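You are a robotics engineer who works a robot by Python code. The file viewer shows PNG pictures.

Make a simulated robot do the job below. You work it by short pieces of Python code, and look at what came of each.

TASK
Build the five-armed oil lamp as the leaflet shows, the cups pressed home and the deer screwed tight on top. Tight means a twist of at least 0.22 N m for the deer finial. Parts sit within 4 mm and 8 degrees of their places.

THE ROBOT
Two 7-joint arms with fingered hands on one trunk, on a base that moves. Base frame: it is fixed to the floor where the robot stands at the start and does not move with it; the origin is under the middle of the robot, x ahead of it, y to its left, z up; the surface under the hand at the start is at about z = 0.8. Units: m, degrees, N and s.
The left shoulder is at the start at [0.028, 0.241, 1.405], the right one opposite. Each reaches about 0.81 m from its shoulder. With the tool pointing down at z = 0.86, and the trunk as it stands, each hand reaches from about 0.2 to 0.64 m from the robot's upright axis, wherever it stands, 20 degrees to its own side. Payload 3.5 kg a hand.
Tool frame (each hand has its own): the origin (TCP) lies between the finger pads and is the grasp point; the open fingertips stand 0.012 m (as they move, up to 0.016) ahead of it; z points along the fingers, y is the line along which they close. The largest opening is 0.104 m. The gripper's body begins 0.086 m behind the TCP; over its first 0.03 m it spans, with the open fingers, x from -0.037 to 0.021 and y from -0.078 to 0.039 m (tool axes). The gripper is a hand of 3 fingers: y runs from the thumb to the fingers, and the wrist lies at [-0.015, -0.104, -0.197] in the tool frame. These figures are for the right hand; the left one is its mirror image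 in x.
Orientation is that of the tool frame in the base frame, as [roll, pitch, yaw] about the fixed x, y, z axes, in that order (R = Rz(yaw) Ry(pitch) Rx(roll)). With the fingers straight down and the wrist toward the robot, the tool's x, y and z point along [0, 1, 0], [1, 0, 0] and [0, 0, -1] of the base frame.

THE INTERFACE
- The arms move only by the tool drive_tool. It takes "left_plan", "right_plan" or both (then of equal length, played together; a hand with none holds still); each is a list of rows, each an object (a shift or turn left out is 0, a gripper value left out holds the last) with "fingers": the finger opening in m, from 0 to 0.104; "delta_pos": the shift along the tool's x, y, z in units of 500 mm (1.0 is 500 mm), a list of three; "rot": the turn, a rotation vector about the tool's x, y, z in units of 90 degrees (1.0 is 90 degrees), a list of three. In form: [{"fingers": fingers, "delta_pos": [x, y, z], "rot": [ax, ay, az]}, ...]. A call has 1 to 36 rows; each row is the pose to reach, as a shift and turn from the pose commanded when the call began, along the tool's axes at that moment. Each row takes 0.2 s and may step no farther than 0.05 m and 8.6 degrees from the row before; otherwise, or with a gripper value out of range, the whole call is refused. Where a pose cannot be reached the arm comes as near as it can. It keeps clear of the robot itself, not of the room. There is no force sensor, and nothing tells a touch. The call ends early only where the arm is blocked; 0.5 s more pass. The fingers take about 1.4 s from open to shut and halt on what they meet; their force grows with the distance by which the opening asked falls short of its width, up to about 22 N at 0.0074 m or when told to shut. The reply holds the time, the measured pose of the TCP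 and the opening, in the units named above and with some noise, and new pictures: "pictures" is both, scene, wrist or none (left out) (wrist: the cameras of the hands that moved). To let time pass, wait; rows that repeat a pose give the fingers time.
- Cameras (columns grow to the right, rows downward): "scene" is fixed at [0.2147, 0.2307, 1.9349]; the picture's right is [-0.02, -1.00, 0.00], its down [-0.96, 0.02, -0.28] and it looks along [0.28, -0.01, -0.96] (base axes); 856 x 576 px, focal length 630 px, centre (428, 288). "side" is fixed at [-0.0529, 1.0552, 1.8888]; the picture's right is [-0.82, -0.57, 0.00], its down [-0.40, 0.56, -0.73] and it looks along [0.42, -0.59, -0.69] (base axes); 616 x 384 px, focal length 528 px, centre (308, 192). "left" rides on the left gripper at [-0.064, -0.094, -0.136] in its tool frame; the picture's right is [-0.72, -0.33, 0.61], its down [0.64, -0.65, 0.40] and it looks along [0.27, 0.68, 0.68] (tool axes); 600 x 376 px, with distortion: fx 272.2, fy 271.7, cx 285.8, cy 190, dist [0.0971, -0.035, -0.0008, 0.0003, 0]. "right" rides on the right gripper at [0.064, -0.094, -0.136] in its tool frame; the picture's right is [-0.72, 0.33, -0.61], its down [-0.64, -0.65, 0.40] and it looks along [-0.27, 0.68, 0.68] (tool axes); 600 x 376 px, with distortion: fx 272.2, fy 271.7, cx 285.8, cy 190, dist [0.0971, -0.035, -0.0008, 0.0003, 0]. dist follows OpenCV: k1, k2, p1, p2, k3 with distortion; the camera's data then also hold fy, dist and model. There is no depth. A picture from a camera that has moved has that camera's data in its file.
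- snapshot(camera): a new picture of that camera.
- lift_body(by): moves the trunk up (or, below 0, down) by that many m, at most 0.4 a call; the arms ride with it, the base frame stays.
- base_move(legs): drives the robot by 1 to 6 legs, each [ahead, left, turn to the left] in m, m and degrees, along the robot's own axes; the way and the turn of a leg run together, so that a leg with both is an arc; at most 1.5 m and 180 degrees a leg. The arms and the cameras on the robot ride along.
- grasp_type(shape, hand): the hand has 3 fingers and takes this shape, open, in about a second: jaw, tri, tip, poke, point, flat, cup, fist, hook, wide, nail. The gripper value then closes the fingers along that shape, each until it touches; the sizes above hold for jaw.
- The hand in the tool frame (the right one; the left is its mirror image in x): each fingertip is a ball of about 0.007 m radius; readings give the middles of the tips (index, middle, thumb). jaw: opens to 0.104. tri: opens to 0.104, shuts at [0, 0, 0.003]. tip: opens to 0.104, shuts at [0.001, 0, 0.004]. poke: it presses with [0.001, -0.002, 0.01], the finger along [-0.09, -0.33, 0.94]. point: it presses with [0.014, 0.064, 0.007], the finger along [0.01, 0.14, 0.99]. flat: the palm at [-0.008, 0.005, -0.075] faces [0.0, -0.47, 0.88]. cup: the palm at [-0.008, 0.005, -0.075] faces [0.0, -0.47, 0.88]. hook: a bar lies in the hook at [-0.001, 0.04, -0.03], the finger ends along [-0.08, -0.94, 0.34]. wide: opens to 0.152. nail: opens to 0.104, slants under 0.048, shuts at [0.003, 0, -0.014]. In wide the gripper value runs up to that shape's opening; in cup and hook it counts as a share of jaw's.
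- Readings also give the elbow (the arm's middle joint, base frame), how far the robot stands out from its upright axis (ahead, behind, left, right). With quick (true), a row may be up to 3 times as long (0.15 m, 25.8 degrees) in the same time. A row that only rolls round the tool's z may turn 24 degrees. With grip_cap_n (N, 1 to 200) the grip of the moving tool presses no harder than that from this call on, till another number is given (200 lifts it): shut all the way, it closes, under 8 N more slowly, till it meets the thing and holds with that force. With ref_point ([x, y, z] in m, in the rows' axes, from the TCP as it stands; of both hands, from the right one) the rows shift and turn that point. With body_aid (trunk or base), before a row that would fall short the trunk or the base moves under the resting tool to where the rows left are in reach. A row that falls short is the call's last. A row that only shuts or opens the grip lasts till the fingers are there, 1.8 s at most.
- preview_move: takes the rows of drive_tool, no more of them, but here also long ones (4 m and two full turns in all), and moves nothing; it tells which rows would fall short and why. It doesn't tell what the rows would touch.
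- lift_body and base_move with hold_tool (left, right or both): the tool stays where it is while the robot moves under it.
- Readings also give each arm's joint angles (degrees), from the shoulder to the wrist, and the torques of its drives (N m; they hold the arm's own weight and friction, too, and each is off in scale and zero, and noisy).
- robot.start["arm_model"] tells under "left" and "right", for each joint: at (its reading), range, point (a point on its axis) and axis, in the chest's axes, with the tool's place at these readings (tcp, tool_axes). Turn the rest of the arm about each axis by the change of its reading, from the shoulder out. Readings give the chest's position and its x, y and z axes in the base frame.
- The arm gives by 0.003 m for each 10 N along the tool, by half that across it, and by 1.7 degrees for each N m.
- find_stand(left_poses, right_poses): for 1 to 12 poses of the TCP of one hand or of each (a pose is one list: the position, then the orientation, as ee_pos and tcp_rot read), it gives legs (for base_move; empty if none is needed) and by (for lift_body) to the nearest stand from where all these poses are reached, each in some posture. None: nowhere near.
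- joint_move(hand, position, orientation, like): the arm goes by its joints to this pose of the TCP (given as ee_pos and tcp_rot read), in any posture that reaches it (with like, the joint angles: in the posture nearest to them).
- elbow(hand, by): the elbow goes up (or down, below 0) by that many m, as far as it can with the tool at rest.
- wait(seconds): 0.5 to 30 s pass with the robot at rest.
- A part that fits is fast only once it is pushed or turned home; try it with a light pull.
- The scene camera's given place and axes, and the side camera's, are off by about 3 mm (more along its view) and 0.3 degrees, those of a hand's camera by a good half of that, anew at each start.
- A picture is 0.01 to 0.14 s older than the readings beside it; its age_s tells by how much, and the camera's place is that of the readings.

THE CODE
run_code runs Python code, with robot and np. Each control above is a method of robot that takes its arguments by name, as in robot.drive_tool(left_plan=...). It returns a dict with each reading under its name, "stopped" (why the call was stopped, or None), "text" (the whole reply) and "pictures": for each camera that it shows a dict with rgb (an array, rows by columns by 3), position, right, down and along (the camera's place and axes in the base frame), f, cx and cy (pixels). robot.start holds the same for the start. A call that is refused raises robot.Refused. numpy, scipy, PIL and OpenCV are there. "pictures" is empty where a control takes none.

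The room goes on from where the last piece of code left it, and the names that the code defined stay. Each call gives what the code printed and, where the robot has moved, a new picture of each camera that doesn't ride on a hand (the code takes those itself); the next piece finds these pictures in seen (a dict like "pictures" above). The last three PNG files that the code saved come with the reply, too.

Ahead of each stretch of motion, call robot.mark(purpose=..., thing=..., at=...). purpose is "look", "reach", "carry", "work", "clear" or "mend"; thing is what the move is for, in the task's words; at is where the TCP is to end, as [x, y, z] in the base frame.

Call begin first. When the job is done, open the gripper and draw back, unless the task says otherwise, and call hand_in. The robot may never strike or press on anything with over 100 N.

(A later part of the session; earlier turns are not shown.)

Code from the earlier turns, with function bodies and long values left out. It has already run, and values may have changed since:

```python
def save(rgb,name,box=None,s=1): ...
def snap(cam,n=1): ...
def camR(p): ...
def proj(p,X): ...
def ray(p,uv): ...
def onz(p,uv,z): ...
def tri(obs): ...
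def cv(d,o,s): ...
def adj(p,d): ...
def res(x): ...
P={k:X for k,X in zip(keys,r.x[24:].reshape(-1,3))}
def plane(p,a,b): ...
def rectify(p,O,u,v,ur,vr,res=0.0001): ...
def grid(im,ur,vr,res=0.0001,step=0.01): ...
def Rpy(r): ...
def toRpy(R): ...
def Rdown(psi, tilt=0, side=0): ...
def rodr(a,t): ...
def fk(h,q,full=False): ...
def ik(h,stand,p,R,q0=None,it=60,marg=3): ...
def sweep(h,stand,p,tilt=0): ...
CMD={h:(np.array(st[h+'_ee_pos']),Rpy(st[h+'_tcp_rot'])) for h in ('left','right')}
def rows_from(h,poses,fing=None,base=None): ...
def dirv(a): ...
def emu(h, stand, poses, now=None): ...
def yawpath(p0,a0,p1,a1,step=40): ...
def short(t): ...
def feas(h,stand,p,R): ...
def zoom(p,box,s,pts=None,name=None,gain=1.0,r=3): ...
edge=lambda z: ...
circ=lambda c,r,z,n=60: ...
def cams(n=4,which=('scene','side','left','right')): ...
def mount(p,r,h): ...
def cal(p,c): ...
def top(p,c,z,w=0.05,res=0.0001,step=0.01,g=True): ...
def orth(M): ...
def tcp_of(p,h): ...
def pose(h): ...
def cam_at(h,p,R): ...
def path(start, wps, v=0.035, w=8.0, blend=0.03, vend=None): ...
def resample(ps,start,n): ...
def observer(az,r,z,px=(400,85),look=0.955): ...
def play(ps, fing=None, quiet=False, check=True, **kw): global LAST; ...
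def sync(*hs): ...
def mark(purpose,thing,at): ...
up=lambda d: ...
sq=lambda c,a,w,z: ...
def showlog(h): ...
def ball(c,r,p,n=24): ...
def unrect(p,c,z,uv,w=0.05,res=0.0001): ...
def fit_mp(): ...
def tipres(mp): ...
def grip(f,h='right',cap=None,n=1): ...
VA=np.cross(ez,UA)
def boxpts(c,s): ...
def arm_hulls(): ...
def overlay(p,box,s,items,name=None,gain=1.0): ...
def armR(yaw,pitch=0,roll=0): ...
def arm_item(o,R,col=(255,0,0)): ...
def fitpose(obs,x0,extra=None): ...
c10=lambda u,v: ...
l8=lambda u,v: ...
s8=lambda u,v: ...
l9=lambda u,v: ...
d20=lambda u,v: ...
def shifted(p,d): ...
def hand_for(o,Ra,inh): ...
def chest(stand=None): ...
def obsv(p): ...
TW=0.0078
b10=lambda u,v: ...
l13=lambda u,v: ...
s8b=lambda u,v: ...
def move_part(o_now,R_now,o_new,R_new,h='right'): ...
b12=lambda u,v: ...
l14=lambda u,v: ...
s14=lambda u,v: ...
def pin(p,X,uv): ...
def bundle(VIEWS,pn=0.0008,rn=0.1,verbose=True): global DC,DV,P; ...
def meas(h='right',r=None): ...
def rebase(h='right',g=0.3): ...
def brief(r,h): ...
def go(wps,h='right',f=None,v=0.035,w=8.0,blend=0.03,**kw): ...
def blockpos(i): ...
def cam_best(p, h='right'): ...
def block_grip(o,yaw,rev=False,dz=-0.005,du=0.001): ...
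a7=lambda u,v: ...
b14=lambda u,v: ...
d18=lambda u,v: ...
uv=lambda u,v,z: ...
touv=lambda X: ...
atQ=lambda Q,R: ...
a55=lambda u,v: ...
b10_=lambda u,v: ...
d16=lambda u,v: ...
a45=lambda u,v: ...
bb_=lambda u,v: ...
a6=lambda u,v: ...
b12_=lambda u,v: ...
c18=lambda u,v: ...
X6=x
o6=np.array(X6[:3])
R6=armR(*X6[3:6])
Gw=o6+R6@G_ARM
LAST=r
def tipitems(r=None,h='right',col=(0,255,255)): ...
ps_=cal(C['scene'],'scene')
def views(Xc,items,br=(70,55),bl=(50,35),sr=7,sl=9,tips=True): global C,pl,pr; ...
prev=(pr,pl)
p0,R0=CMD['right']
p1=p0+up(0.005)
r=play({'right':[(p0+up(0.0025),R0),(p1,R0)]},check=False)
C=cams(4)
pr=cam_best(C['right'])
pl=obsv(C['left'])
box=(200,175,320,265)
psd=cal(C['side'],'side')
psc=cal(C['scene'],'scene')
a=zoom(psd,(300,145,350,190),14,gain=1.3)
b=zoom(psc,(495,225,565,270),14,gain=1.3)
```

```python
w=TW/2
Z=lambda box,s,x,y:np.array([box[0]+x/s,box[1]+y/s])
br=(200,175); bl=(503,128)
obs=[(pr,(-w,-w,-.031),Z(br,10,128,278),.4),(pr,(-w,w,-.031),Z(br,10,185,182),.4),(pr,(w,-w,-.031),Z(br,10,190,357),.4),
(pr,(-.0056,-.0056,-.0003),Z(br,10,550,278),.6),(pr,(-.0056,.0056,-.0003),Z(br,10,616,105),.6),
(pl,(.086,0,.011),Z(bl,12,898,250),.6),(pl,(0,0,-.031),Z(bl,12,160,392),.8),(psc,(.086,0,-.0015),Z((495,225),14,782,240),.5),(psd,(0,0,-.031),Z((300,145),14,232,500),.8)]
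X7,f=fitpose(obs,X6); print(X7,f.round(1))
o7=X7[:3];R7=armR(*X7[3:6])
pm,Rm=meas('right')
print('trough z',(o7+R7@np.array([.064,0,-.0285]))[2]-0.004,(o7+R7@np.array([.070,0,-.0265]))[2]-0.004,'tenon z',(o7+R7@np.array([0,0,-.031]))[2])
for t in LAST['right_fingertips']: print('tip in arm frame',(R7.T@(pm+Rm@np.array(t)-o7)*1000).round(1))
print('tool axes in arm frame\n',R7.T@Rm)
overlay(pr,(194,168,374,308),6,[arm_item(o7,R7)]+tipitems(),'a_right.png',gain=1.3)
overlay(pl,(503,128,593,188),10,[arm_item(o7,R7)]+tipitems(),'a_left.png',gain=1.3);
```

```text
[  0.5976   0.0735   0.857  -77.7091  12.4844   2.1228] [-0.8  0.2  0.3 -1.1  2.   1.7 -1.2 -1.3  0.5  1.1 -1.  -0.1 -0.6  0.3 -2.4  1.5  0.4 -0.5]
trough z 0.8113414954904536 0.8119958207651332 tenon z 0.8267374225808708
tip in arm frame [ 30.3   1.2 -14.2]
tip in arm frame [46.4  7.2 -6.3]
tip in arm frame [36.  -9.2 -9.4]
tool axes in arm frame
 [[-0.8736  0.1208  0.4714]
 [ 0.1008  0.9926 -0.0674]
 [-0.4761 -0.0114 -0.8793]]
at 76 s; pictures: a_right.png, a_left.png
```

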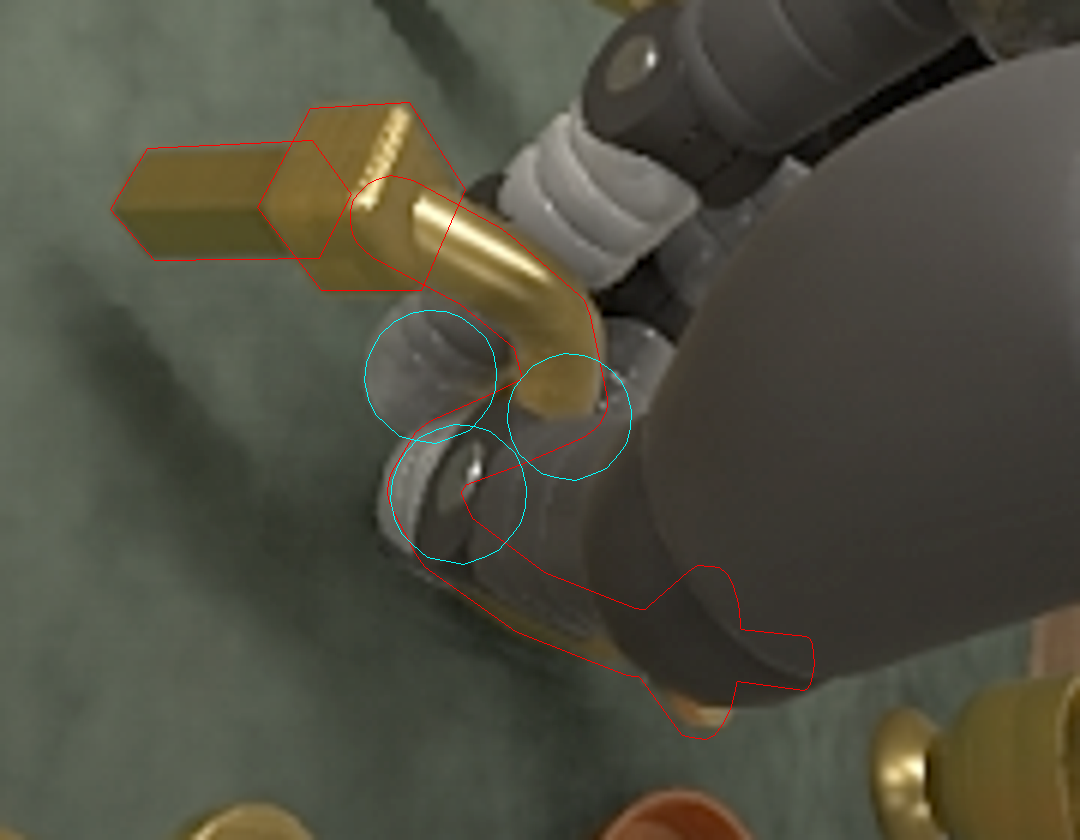

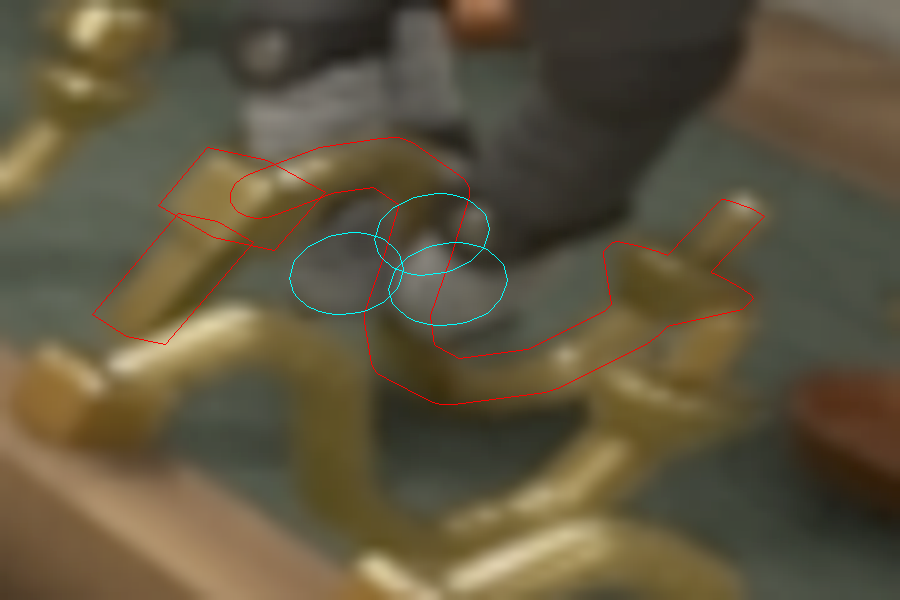

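```python
def inhand(o,R,h='right'):
    pm,Rm=meas(h); return Rm.T@(o-pm),Rm.T@R
INH=inhand(o7,R7); print(INH)
oh=np.r_[P['h2'][:2],0.872]; Rh=armR(-80.5)
tgt=move_part(o7,R7,oh,Rh)
mid=move_part(o7,R7,np.r_[o7[:2]*0.8+oh[:2]*0.2,0.877],Rh)
mark('mend','arm (back to its rack hole to grip anew)',tgt[0])
r=go([mid,tgt],v=0.02,w=5,blend=0.012); print(r['right_fingertips'])
pm,Rm=meas('right'); o8=pm+Rm@INH[0]; R8=Rm@INH[1]
hole=[((0,255,0),[circ(P['h2'][:2],0.0055,0.836,24)],1)]
views(o8+up(-0.02),[arm_item(o8,R8)]+hole,br=(60,45),bl=(45,32),sr=9,sl=10,tips=False)
```

```text
(array([ 0.0282, -0.0015, -0.0244]), array([[-0.8736,  0.1008, -0.4761],
       [ 0.1208,  0.9926, -0.0114],
       [ 0.4714, -0.0674, -0.8793]]))
right t 77.7 pos [0.597  0.098  0.8608] err mm [ 1.  -0.5 -2.3] rot err [ 0.03 -0.02 -0.07] w 0.0016 elbow [0.3003, -0.0294, 1.0214] q [4.9, 20.2, -2.4, 100.1, -23.4, -89.3, 32.6] tq [6.75, 4.98, 1.98, 5.34, -0.49, 0.18, 0.18] chest z 1.3052 
[[0.0084, 0.0028, 0.0033], [-0.0094, 0.0111, 0.0037], [-0.0004, -0.0047, 0.0019]]
right box (173, 156, 293, 246) 9
left box (442, 115, 532, 179) 10
at 78 s; pictures: scene, side, a_right.png, a_left.png
```

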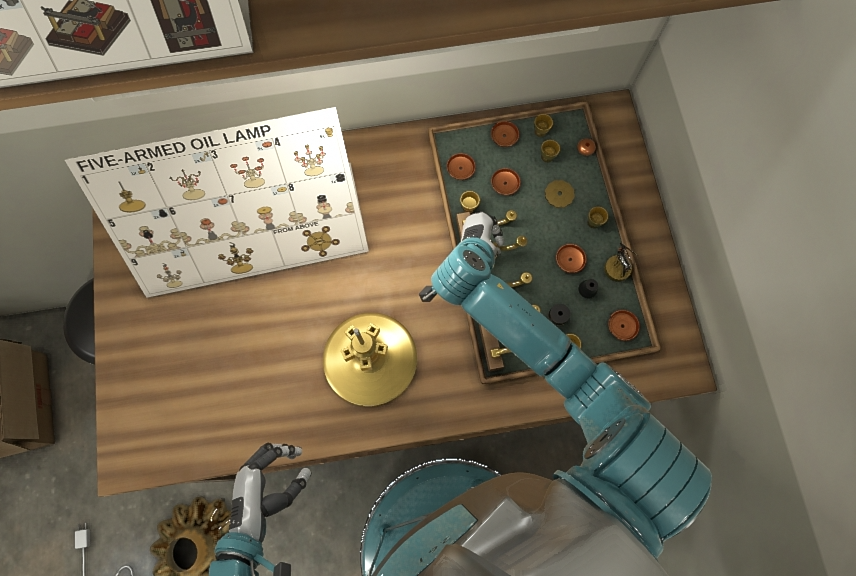

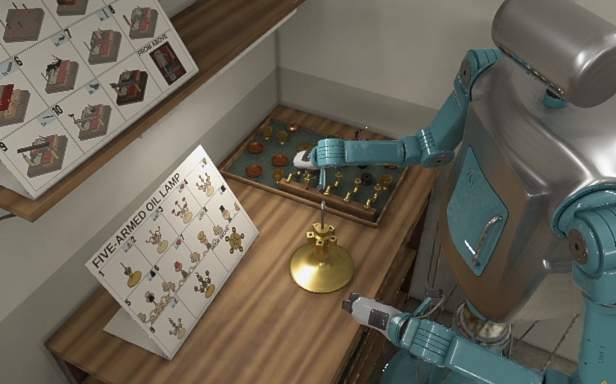

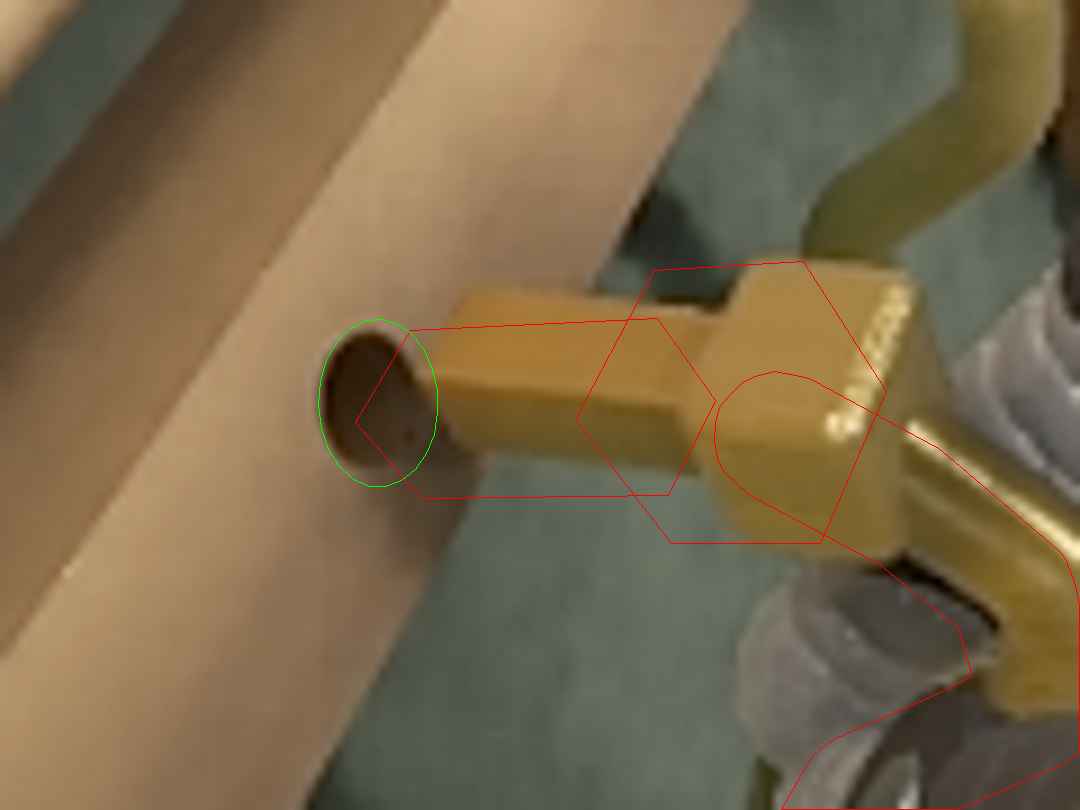

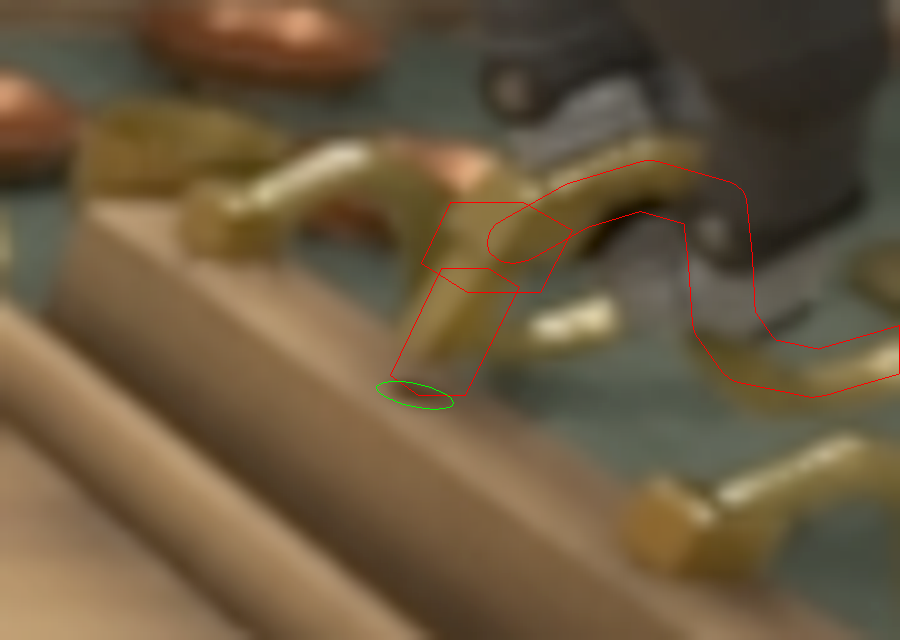

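```python
br=(173,156); bl=(442,115)
C=cams(4); pr2=cam_best(C['right']); pl2=obsv(C['left'])
print('image change',np.abs(pr2['rgb'].astype(float)-pr['rgb'])[156:246,173:293].mean())
zoom(pr2,(200,175,320,265),10,name='a_right.png',gain=1.3)
zoom(pl2,(470,110,570,170),12,name='a_left.png',gain=1.3)
psd=cal(C['side'],'side'); psc=cal(C['scene'],'scene')
zoom(psc,(480,220,550,265),14,gain=1.3,name='a_fix.png');
```

```text
image change 0.8833024691358025
at 78 s; pictures: a_right.png, a_left.png, a_fix.png
```

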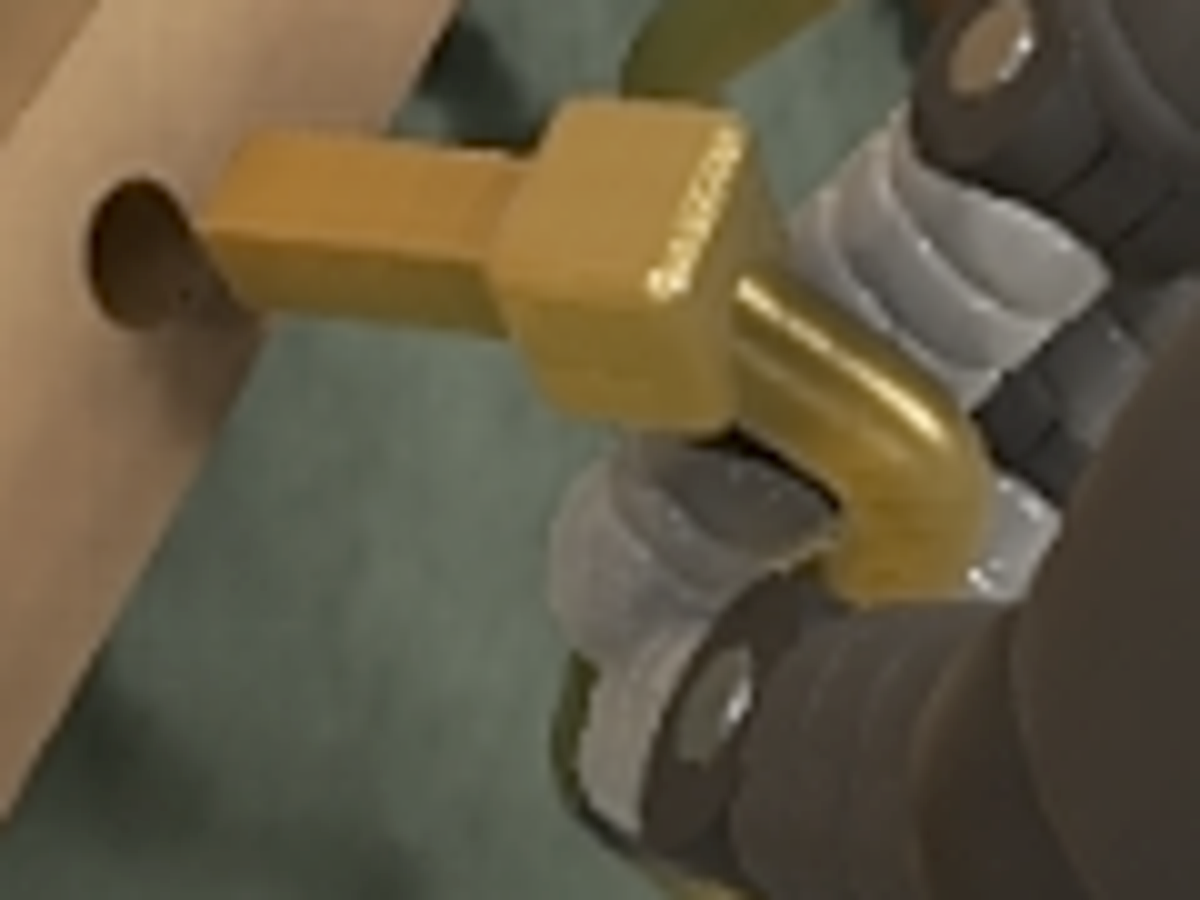

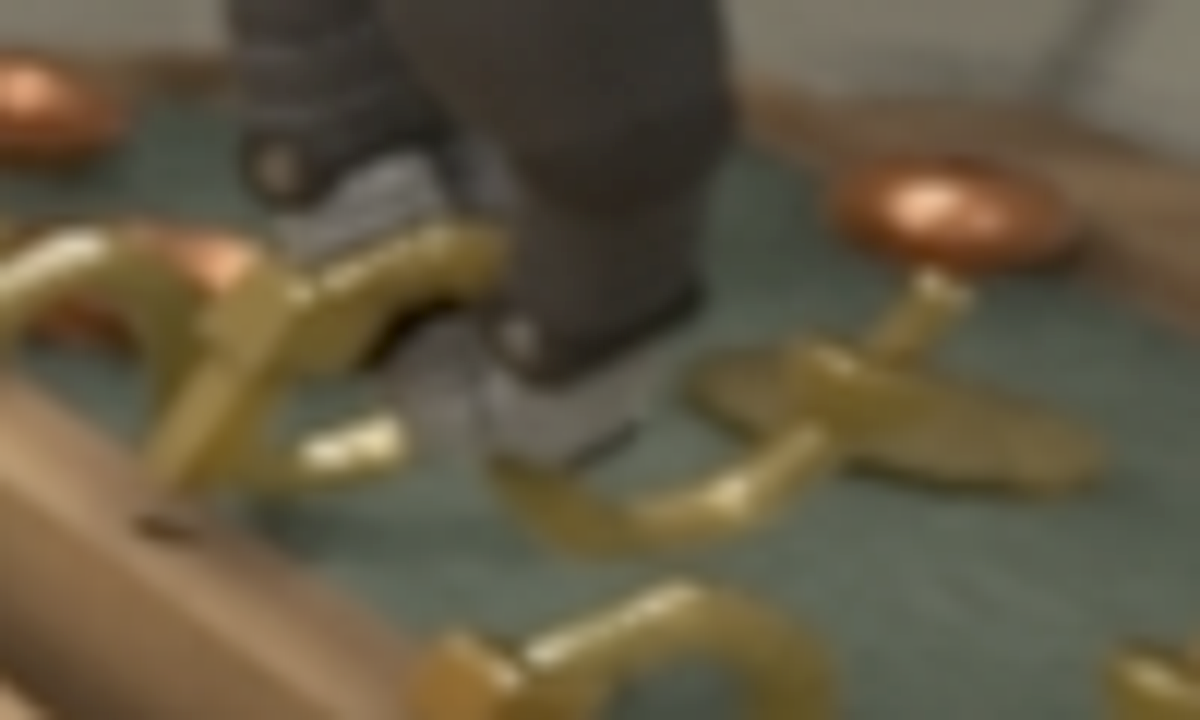

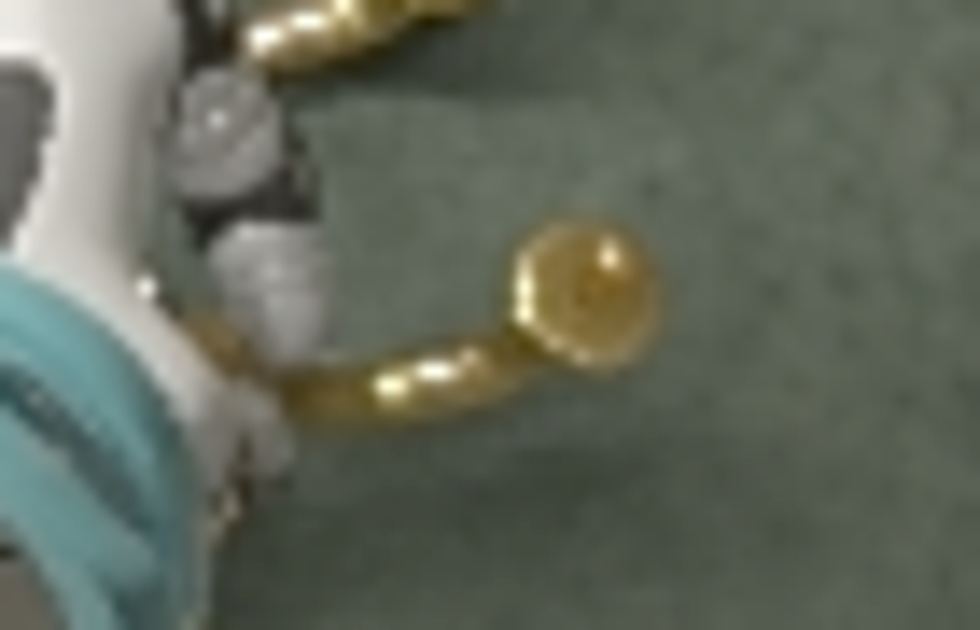

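```python
br=(200,175); bl=(470,110)
prp=pin(pr2,np.r_[P['h2'][:2],0.836],Z(br,10,142,254)); plp=pin(pl2,np.r_[P['h2'][:2],0.836],Z(bl,12,168,528))
print('pins',prp['position']-pr2['position'],plp['position']-pl2['position'])
obs=[(prp,(-w,-w,-.031),Z(br,10,195,222),.4),(prp,(-w,w,-.031),Z(br,10,252,130),.4),(prp,(w,-w,-.031),Z(br,10,255,308),.5),
(prp,(-.0056,-.0056,-.0003),Z(br,10,662,293),.6),(prp,(-.0056,.0056,-.0003),Z(br,10,738,120),.6),(prp,(-.0058,-.0058,-.011),Z(br,10,492,265),.6),
(plp,(.086,0,.011),Z(bl,12,945,285),.6),(plp,(0,0,-.031),Z(bl,12,182,482),.8),(psc,(.086,0,-.0015),Z((480,220),14,587,295),.6)]
X8,f=fitpose(obs,np.r_[o8,-80,3,0]); print(X8,f.round(1))
o8=X8[:3];R8=armR(*X8[3:6])
pm,Rm=meas('right')
print('tenon tip',touv(o8+R8@np.array([0,0,-.031])))
for t in LAST['right_fingertips']: print('tip in arm frame',(R8.T@(pm+Rm@np.array(t)-o8)*1000).round(1))
print('tool axes in arm frame\n',R8.T@Rm)
overlay(prp,(194,168,374,308),6,[arm_item(o8,R8)]+tipitems(),'a_right.png',gain=1.3)
overlay(plp,(470,110,570,170),10,[arm_item(o8,R8)]+tipitems(),'a_left.png',gain=1.3);
print(robot.start['arm_model']['right'])
```

```text
pins [ 0.0002 -0.0004  0.0004] [-0.0001  0.0005 -0.001 ]
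[  0.5961   0.1313   0.8738 -79.2937   8.8294   1.3732] [ 0.4  1.5  1.4 -1.3 -0.4  0.9  0.4 -1.4 -0.1  0.5 -1.9  0.2 -0.6  0.7 -0.3 -0.7 -1.3  0.3]
tenon tip [0.     0.0025 0.8431]
tip in arm frame [ 30.3  -2.1 -15.4]
tip in arm frame [45.7  4.2 -5. ]
tip in arm frame [ 35.3 -10.4  -8.8]
tool axes in arm frame
 [[-0.7858  0.1421  0.602 ]
 [ 0.1057  0.9898 -0.0957]
 [-0.6094 -0.0116 -0.7928]]
{'at': [14.32, -5.09, -17.25, 136.11, -12.49, -113.78, 8.85], 'range': [[-66.0, 170.0], [-23.0, 147.0], [-147.0, 147.0], [2.0, 144.0], [-164.0, 164.0], [-115.0, 115.0], [-172.0, 172.0]], 'point': [[0.02, -0.1735, 0.0], [0.02, -0.2405, 0.0], [0.0423, -0.2325, -0.0873], [0.1207, -0.2053, -0.2836], [0.1856, -0.1849, -0.2192], [0.2726, -0.1582, -0.0532], [0.3066, -0.1582, -0.0964]], 'axis': [[0.0, -1.0, 0.0], [-0.9689, 0.0, -0.2474], [0.2464, 0.0887, -0.9651], [0.3082, -0.9513, -0.0088], [0.4594, 0.1408, 0.877], [0.1207, -0.9881, 0.0954], [0.6199, 0.0, -0.7846]], 'slides': [False, False, False, False, False, False, False], 'tcp': [0.3815, -0.1431, -0.248], 'tool_axes': [[0.0, 1.0, 0.0], [0.9997, 0.0, 0.0229], [0.0229, 0.0, -0.9997]]}
at 78 s; pictures: a_right.png, a_left.png
```

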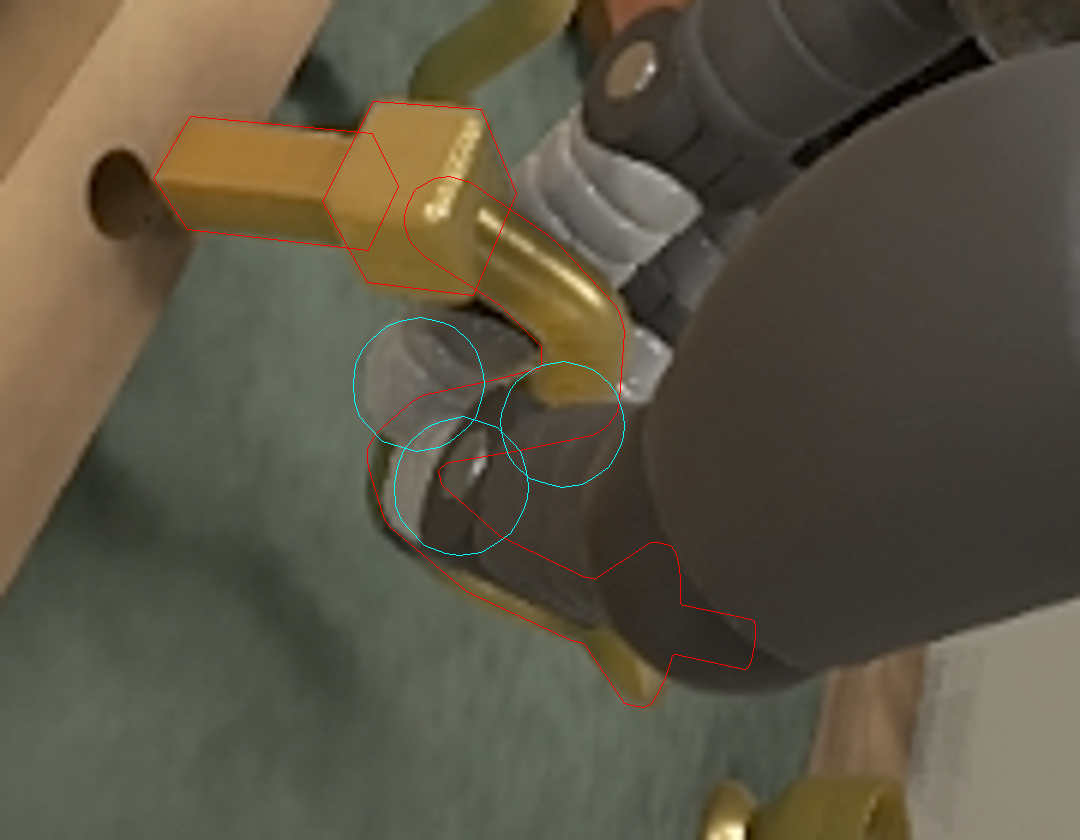

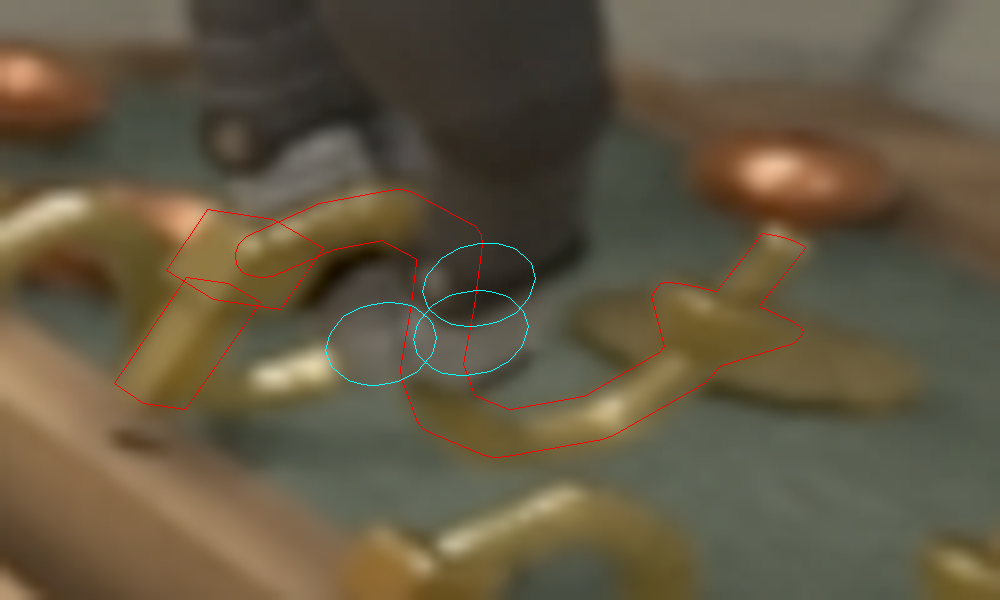

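```python
r=robot.wait(seconds=1.0); LAST=r; print(r['right_fingertips'],r['time'])
p3=snap('right',4)
box=(200,175,320,265)
save(np.hstack([zoom(pr2,box,7,gain=1.3),zoom(p3,box,7,gain=1.3)]),'a_right.png')
```

```text
[[0.0078, 0.0025, 0.0033], [-0.0094, 0.0111, 0.0037], [-0.0004, -0.0047, 0.0019]] 78.7
at 79 s; pictures: scene, side, a_right.png
```

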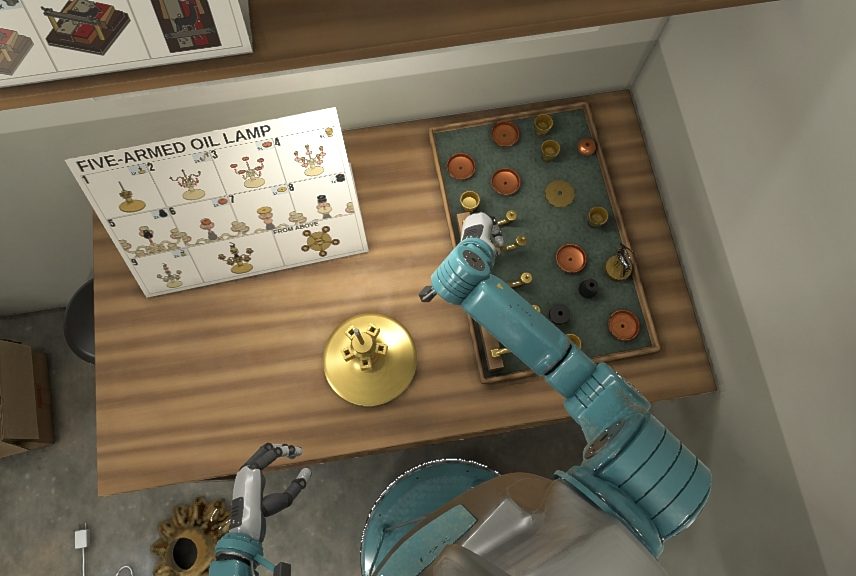

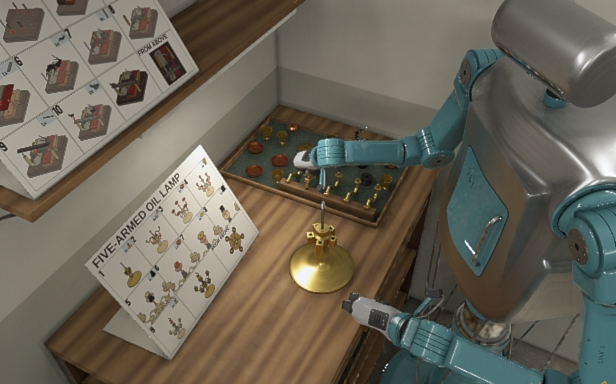

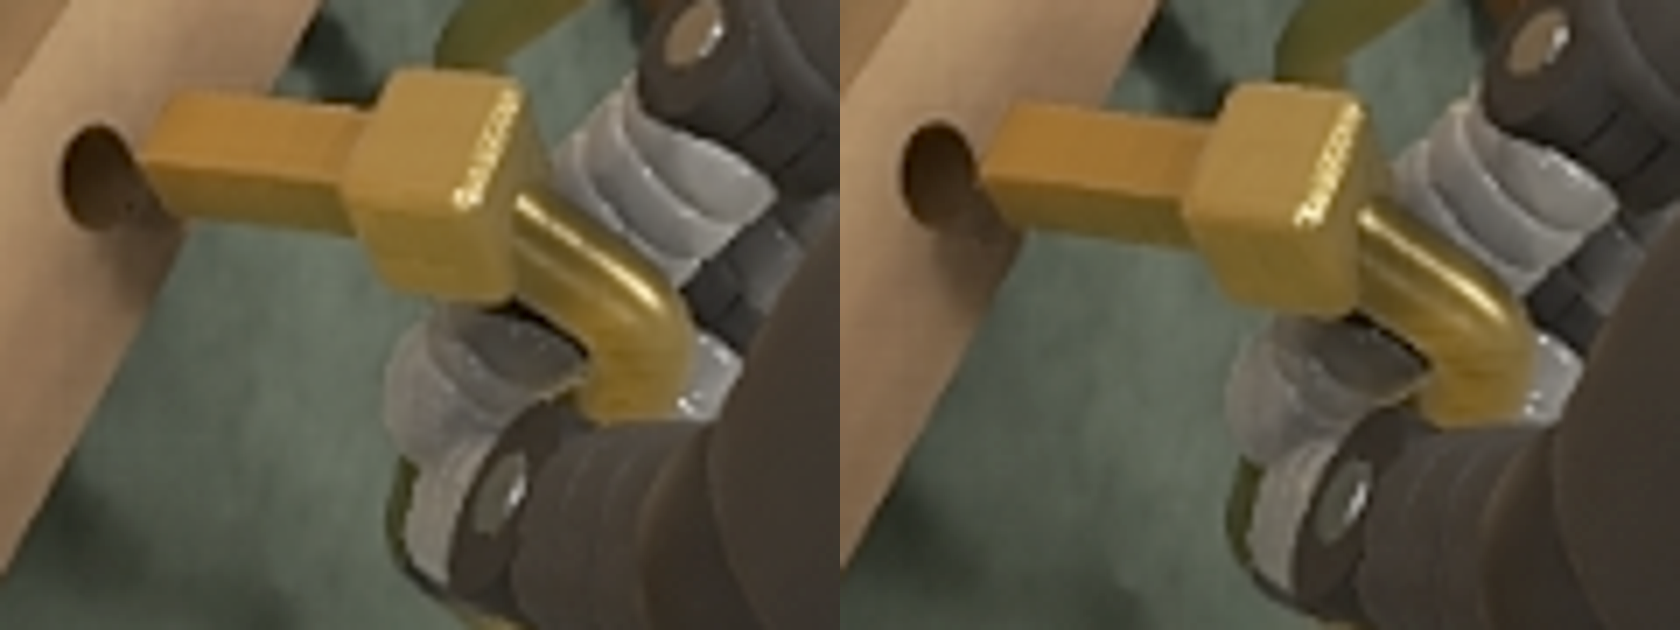

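```python
o8b=o8-0.0013*VA; R8b=armR(-78.5,9.5,2.0)
oh=np.r_[P['h2'][:2],0.8692]; Rh=armR(-79)
tgt=move_part(o8b,R8b,oh,Rh)
mark('mend','arm (back to its rack hole to grip anew)',tgt[0])
r=go([tgt],v=0.01,w=5,blend=0.0); print(r['right_fingertips'])
C=cams(4); pr2=cam_best(C['right']); pl2=obsv(C['left']); psc=cal(C['scene'],'scene')
it=[arm_item(oh,Rh),((0,255,0),[circ(P['h2'][:2],0.0045,0.836,24)],1)]
overlay(pr2,(200,175,320,265),10,it,'a_right.png',gain=1.3)
overlay(plp|{'rgb':pl2['rgb']},(470,110,570,170),12,it,'a_left.png',gain=1.3);
```

```text
right t 79.6 pos [0.5958 0.1018 0.8618] err mm [ 1.3 -0.  -2.4] rot err [ 0.18  0.12 -0.15] w 0.0012 elbow [0.3086, -0.0061, 1.0191] q [9.9, 19.0, -8.3, 93.7, -30.6, -94.6, 31.0] tq [7.83, 4.0, 1.93, 5.33, -0.55, 0.06, 0.2] chest z 1.3052 
[[0.0078, 0.0025, 0.0033], [-0.0094, 0.0111, 0.0037], [-0.0004, -0.0047, 0.0019]]
at 80 s; pictures: scene, side, a_right.png, a_left.png
```

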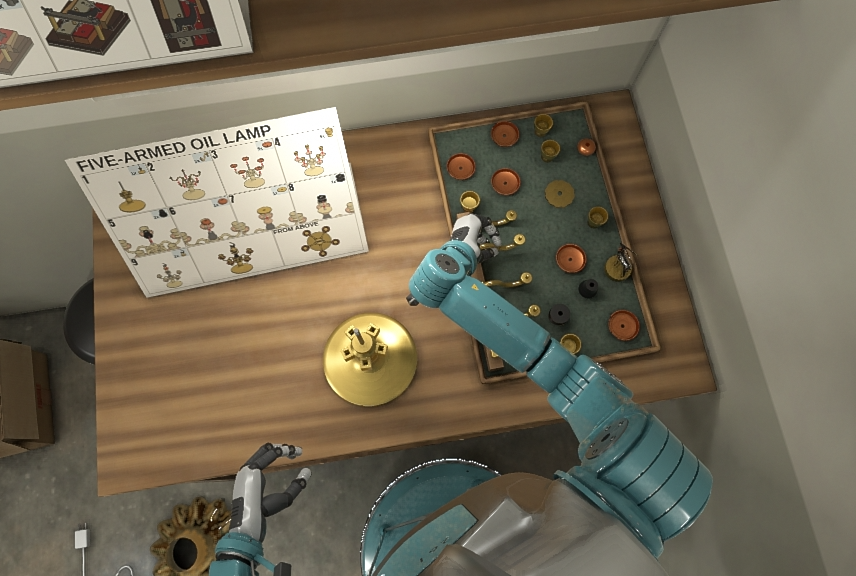

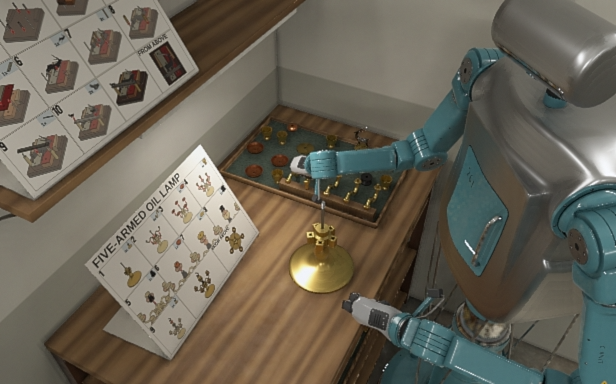

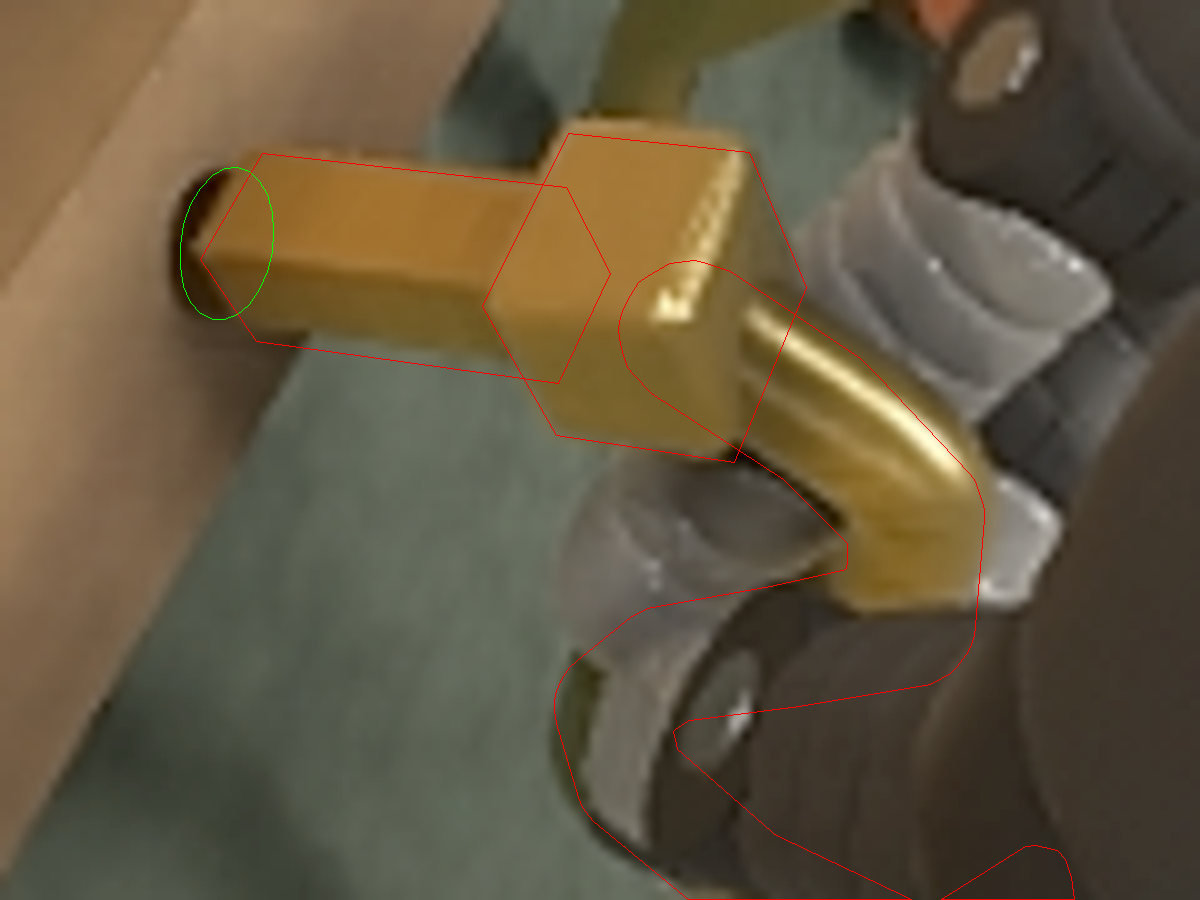

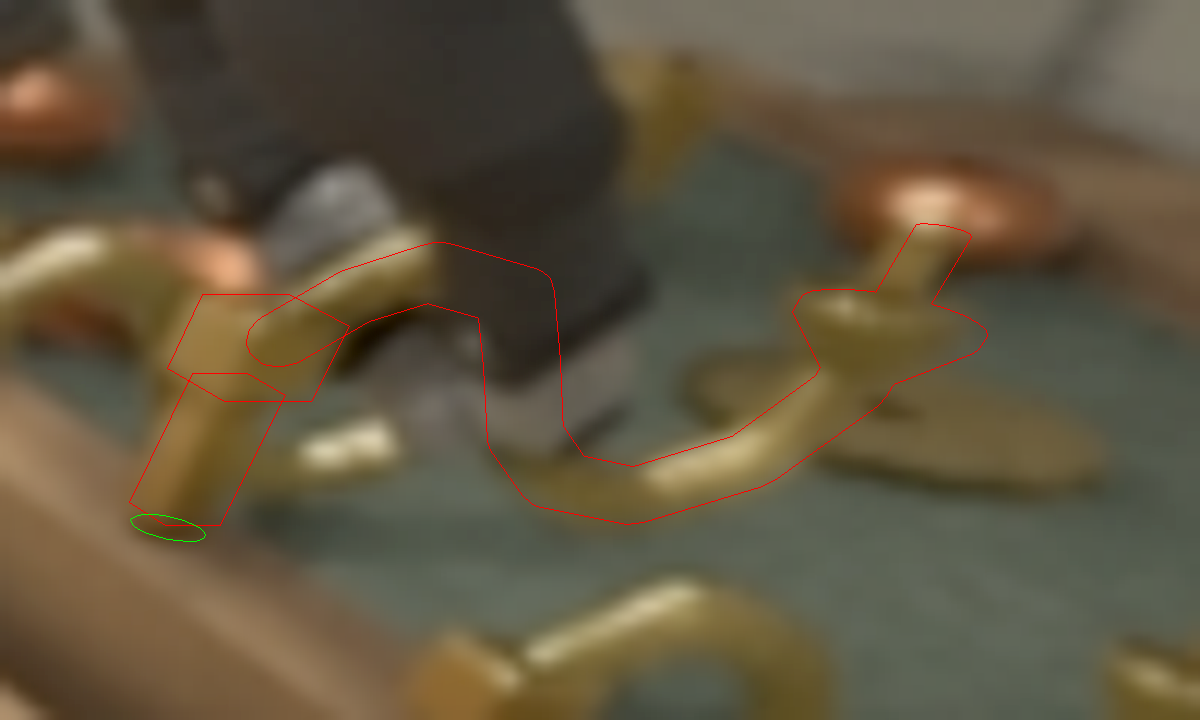

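```python
p0,R0=CMD['right']
ps=[(p0-up(d)-0.0003*VA,R0) for d in (0.002,0.004,0.007,0.010,0.014,0.018,0.020)]
mark('mend','arm (back to its rack hole to grip anew)',ps[-1][0])
r=play({'right':ps}); print(r['right_fingertips'])
C=cams(4); pr2=cam_best(C['right']); pl2=obsv(C['left']); psc=cal(C['scene'],'scene')
it=[arm_item(oh-up(0.020),Rh),((0,255,0),[circ(P['h2'][:2],0.0045,0.836,24)],1)]
overlay(pr2,(200,175,320,265),8,it,'a_right.png',gain=1.3)
overlay(plp|{'rgb':pl2['rgb']},(470,120,570,180),10,it,'a_left.png',gain=1.3);
```

```text
right t 81.3 pos [0.5959 0.0993 0.8443] err mm [ 1.7 -2.4  0.2] rot err [ 0.15 -0.   -0.24] w 0.0017 elbow [0.3087, -0.0045, 1.0191] q [9.5, 18.5, -8.4, 90.4, -31.1, -91.7, 33.2] tq [7.86, 1.38, 0.71, 5.65, 0.28, 0.83, 0.29] chest z 1.3052 
[[0.0076, 0.0031, 0.0034], [-0.0087, 0.0125, 0.0037], [-0.002, -0.0052, 0.0019]]
at 81 s; pictures: scene, side, a_right.png, a_left.png
```

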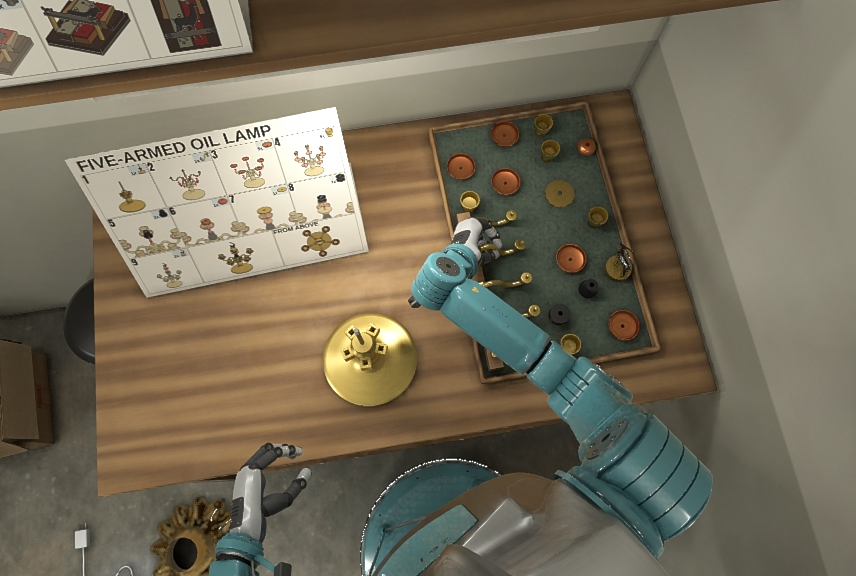

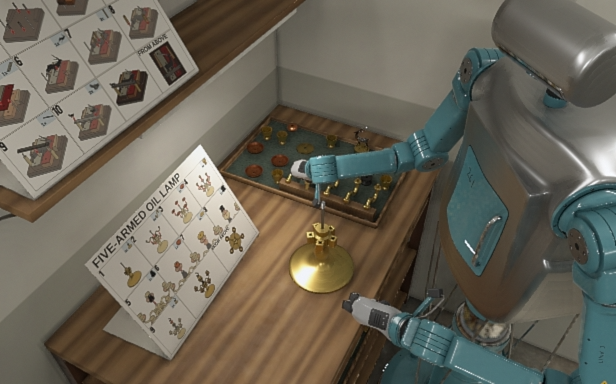

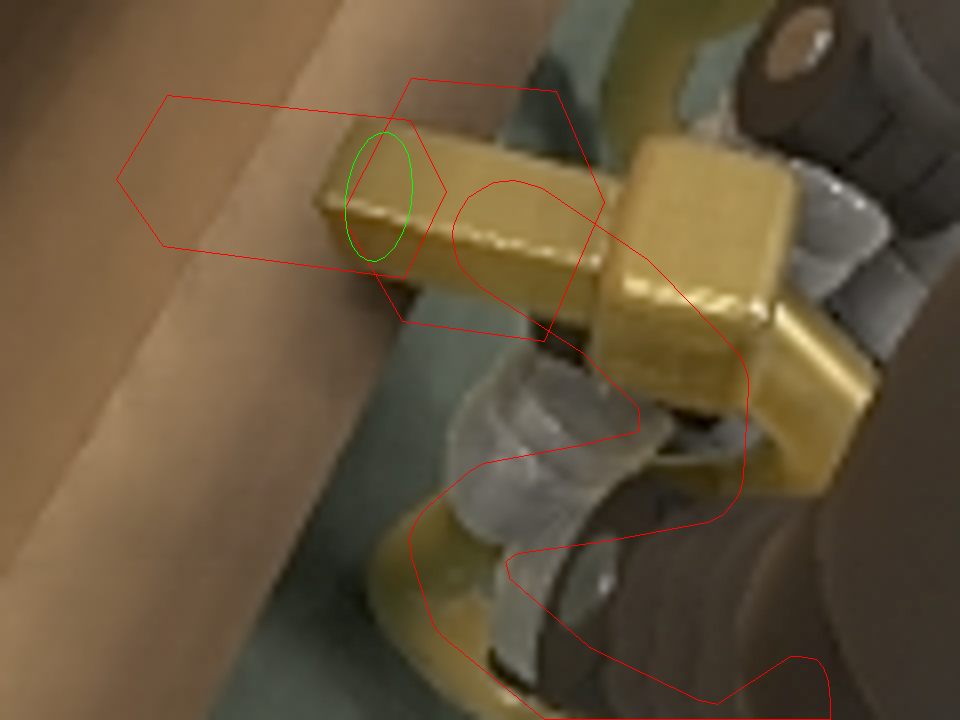

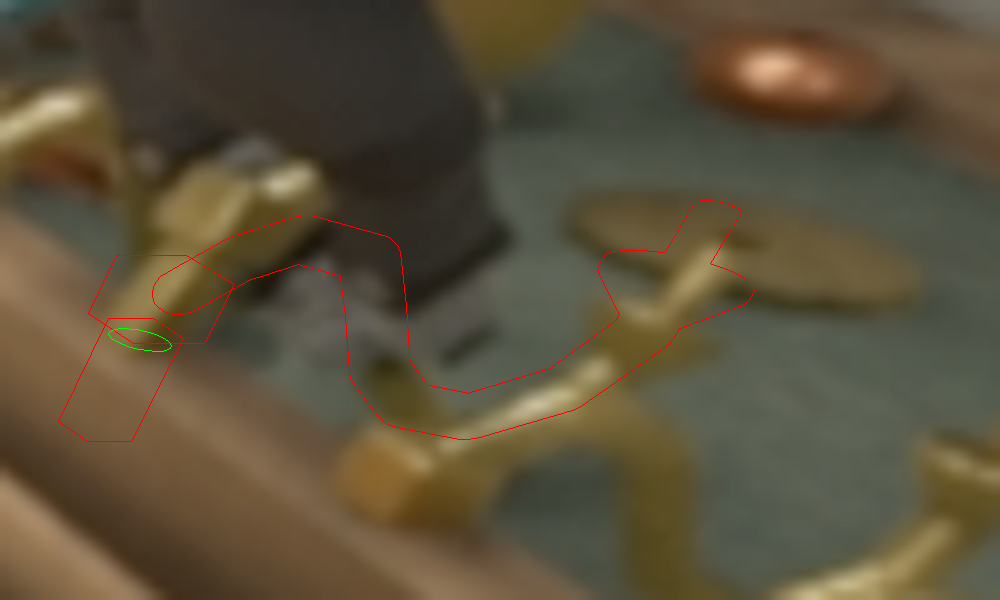

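```python
zoom(pr2,(220,175,340,275),10,name='a_right.png',gain=1.3)
zoom(pl2,(470,120,570,180),12,name='a_left.png',gain=1.3)
zoom(psc,(470,220,550,270),14,gain=1.3,name='a_fix.png');
```

```text
at 81 s; pictures: a_right.png, a_left.png, a_fix.png
```

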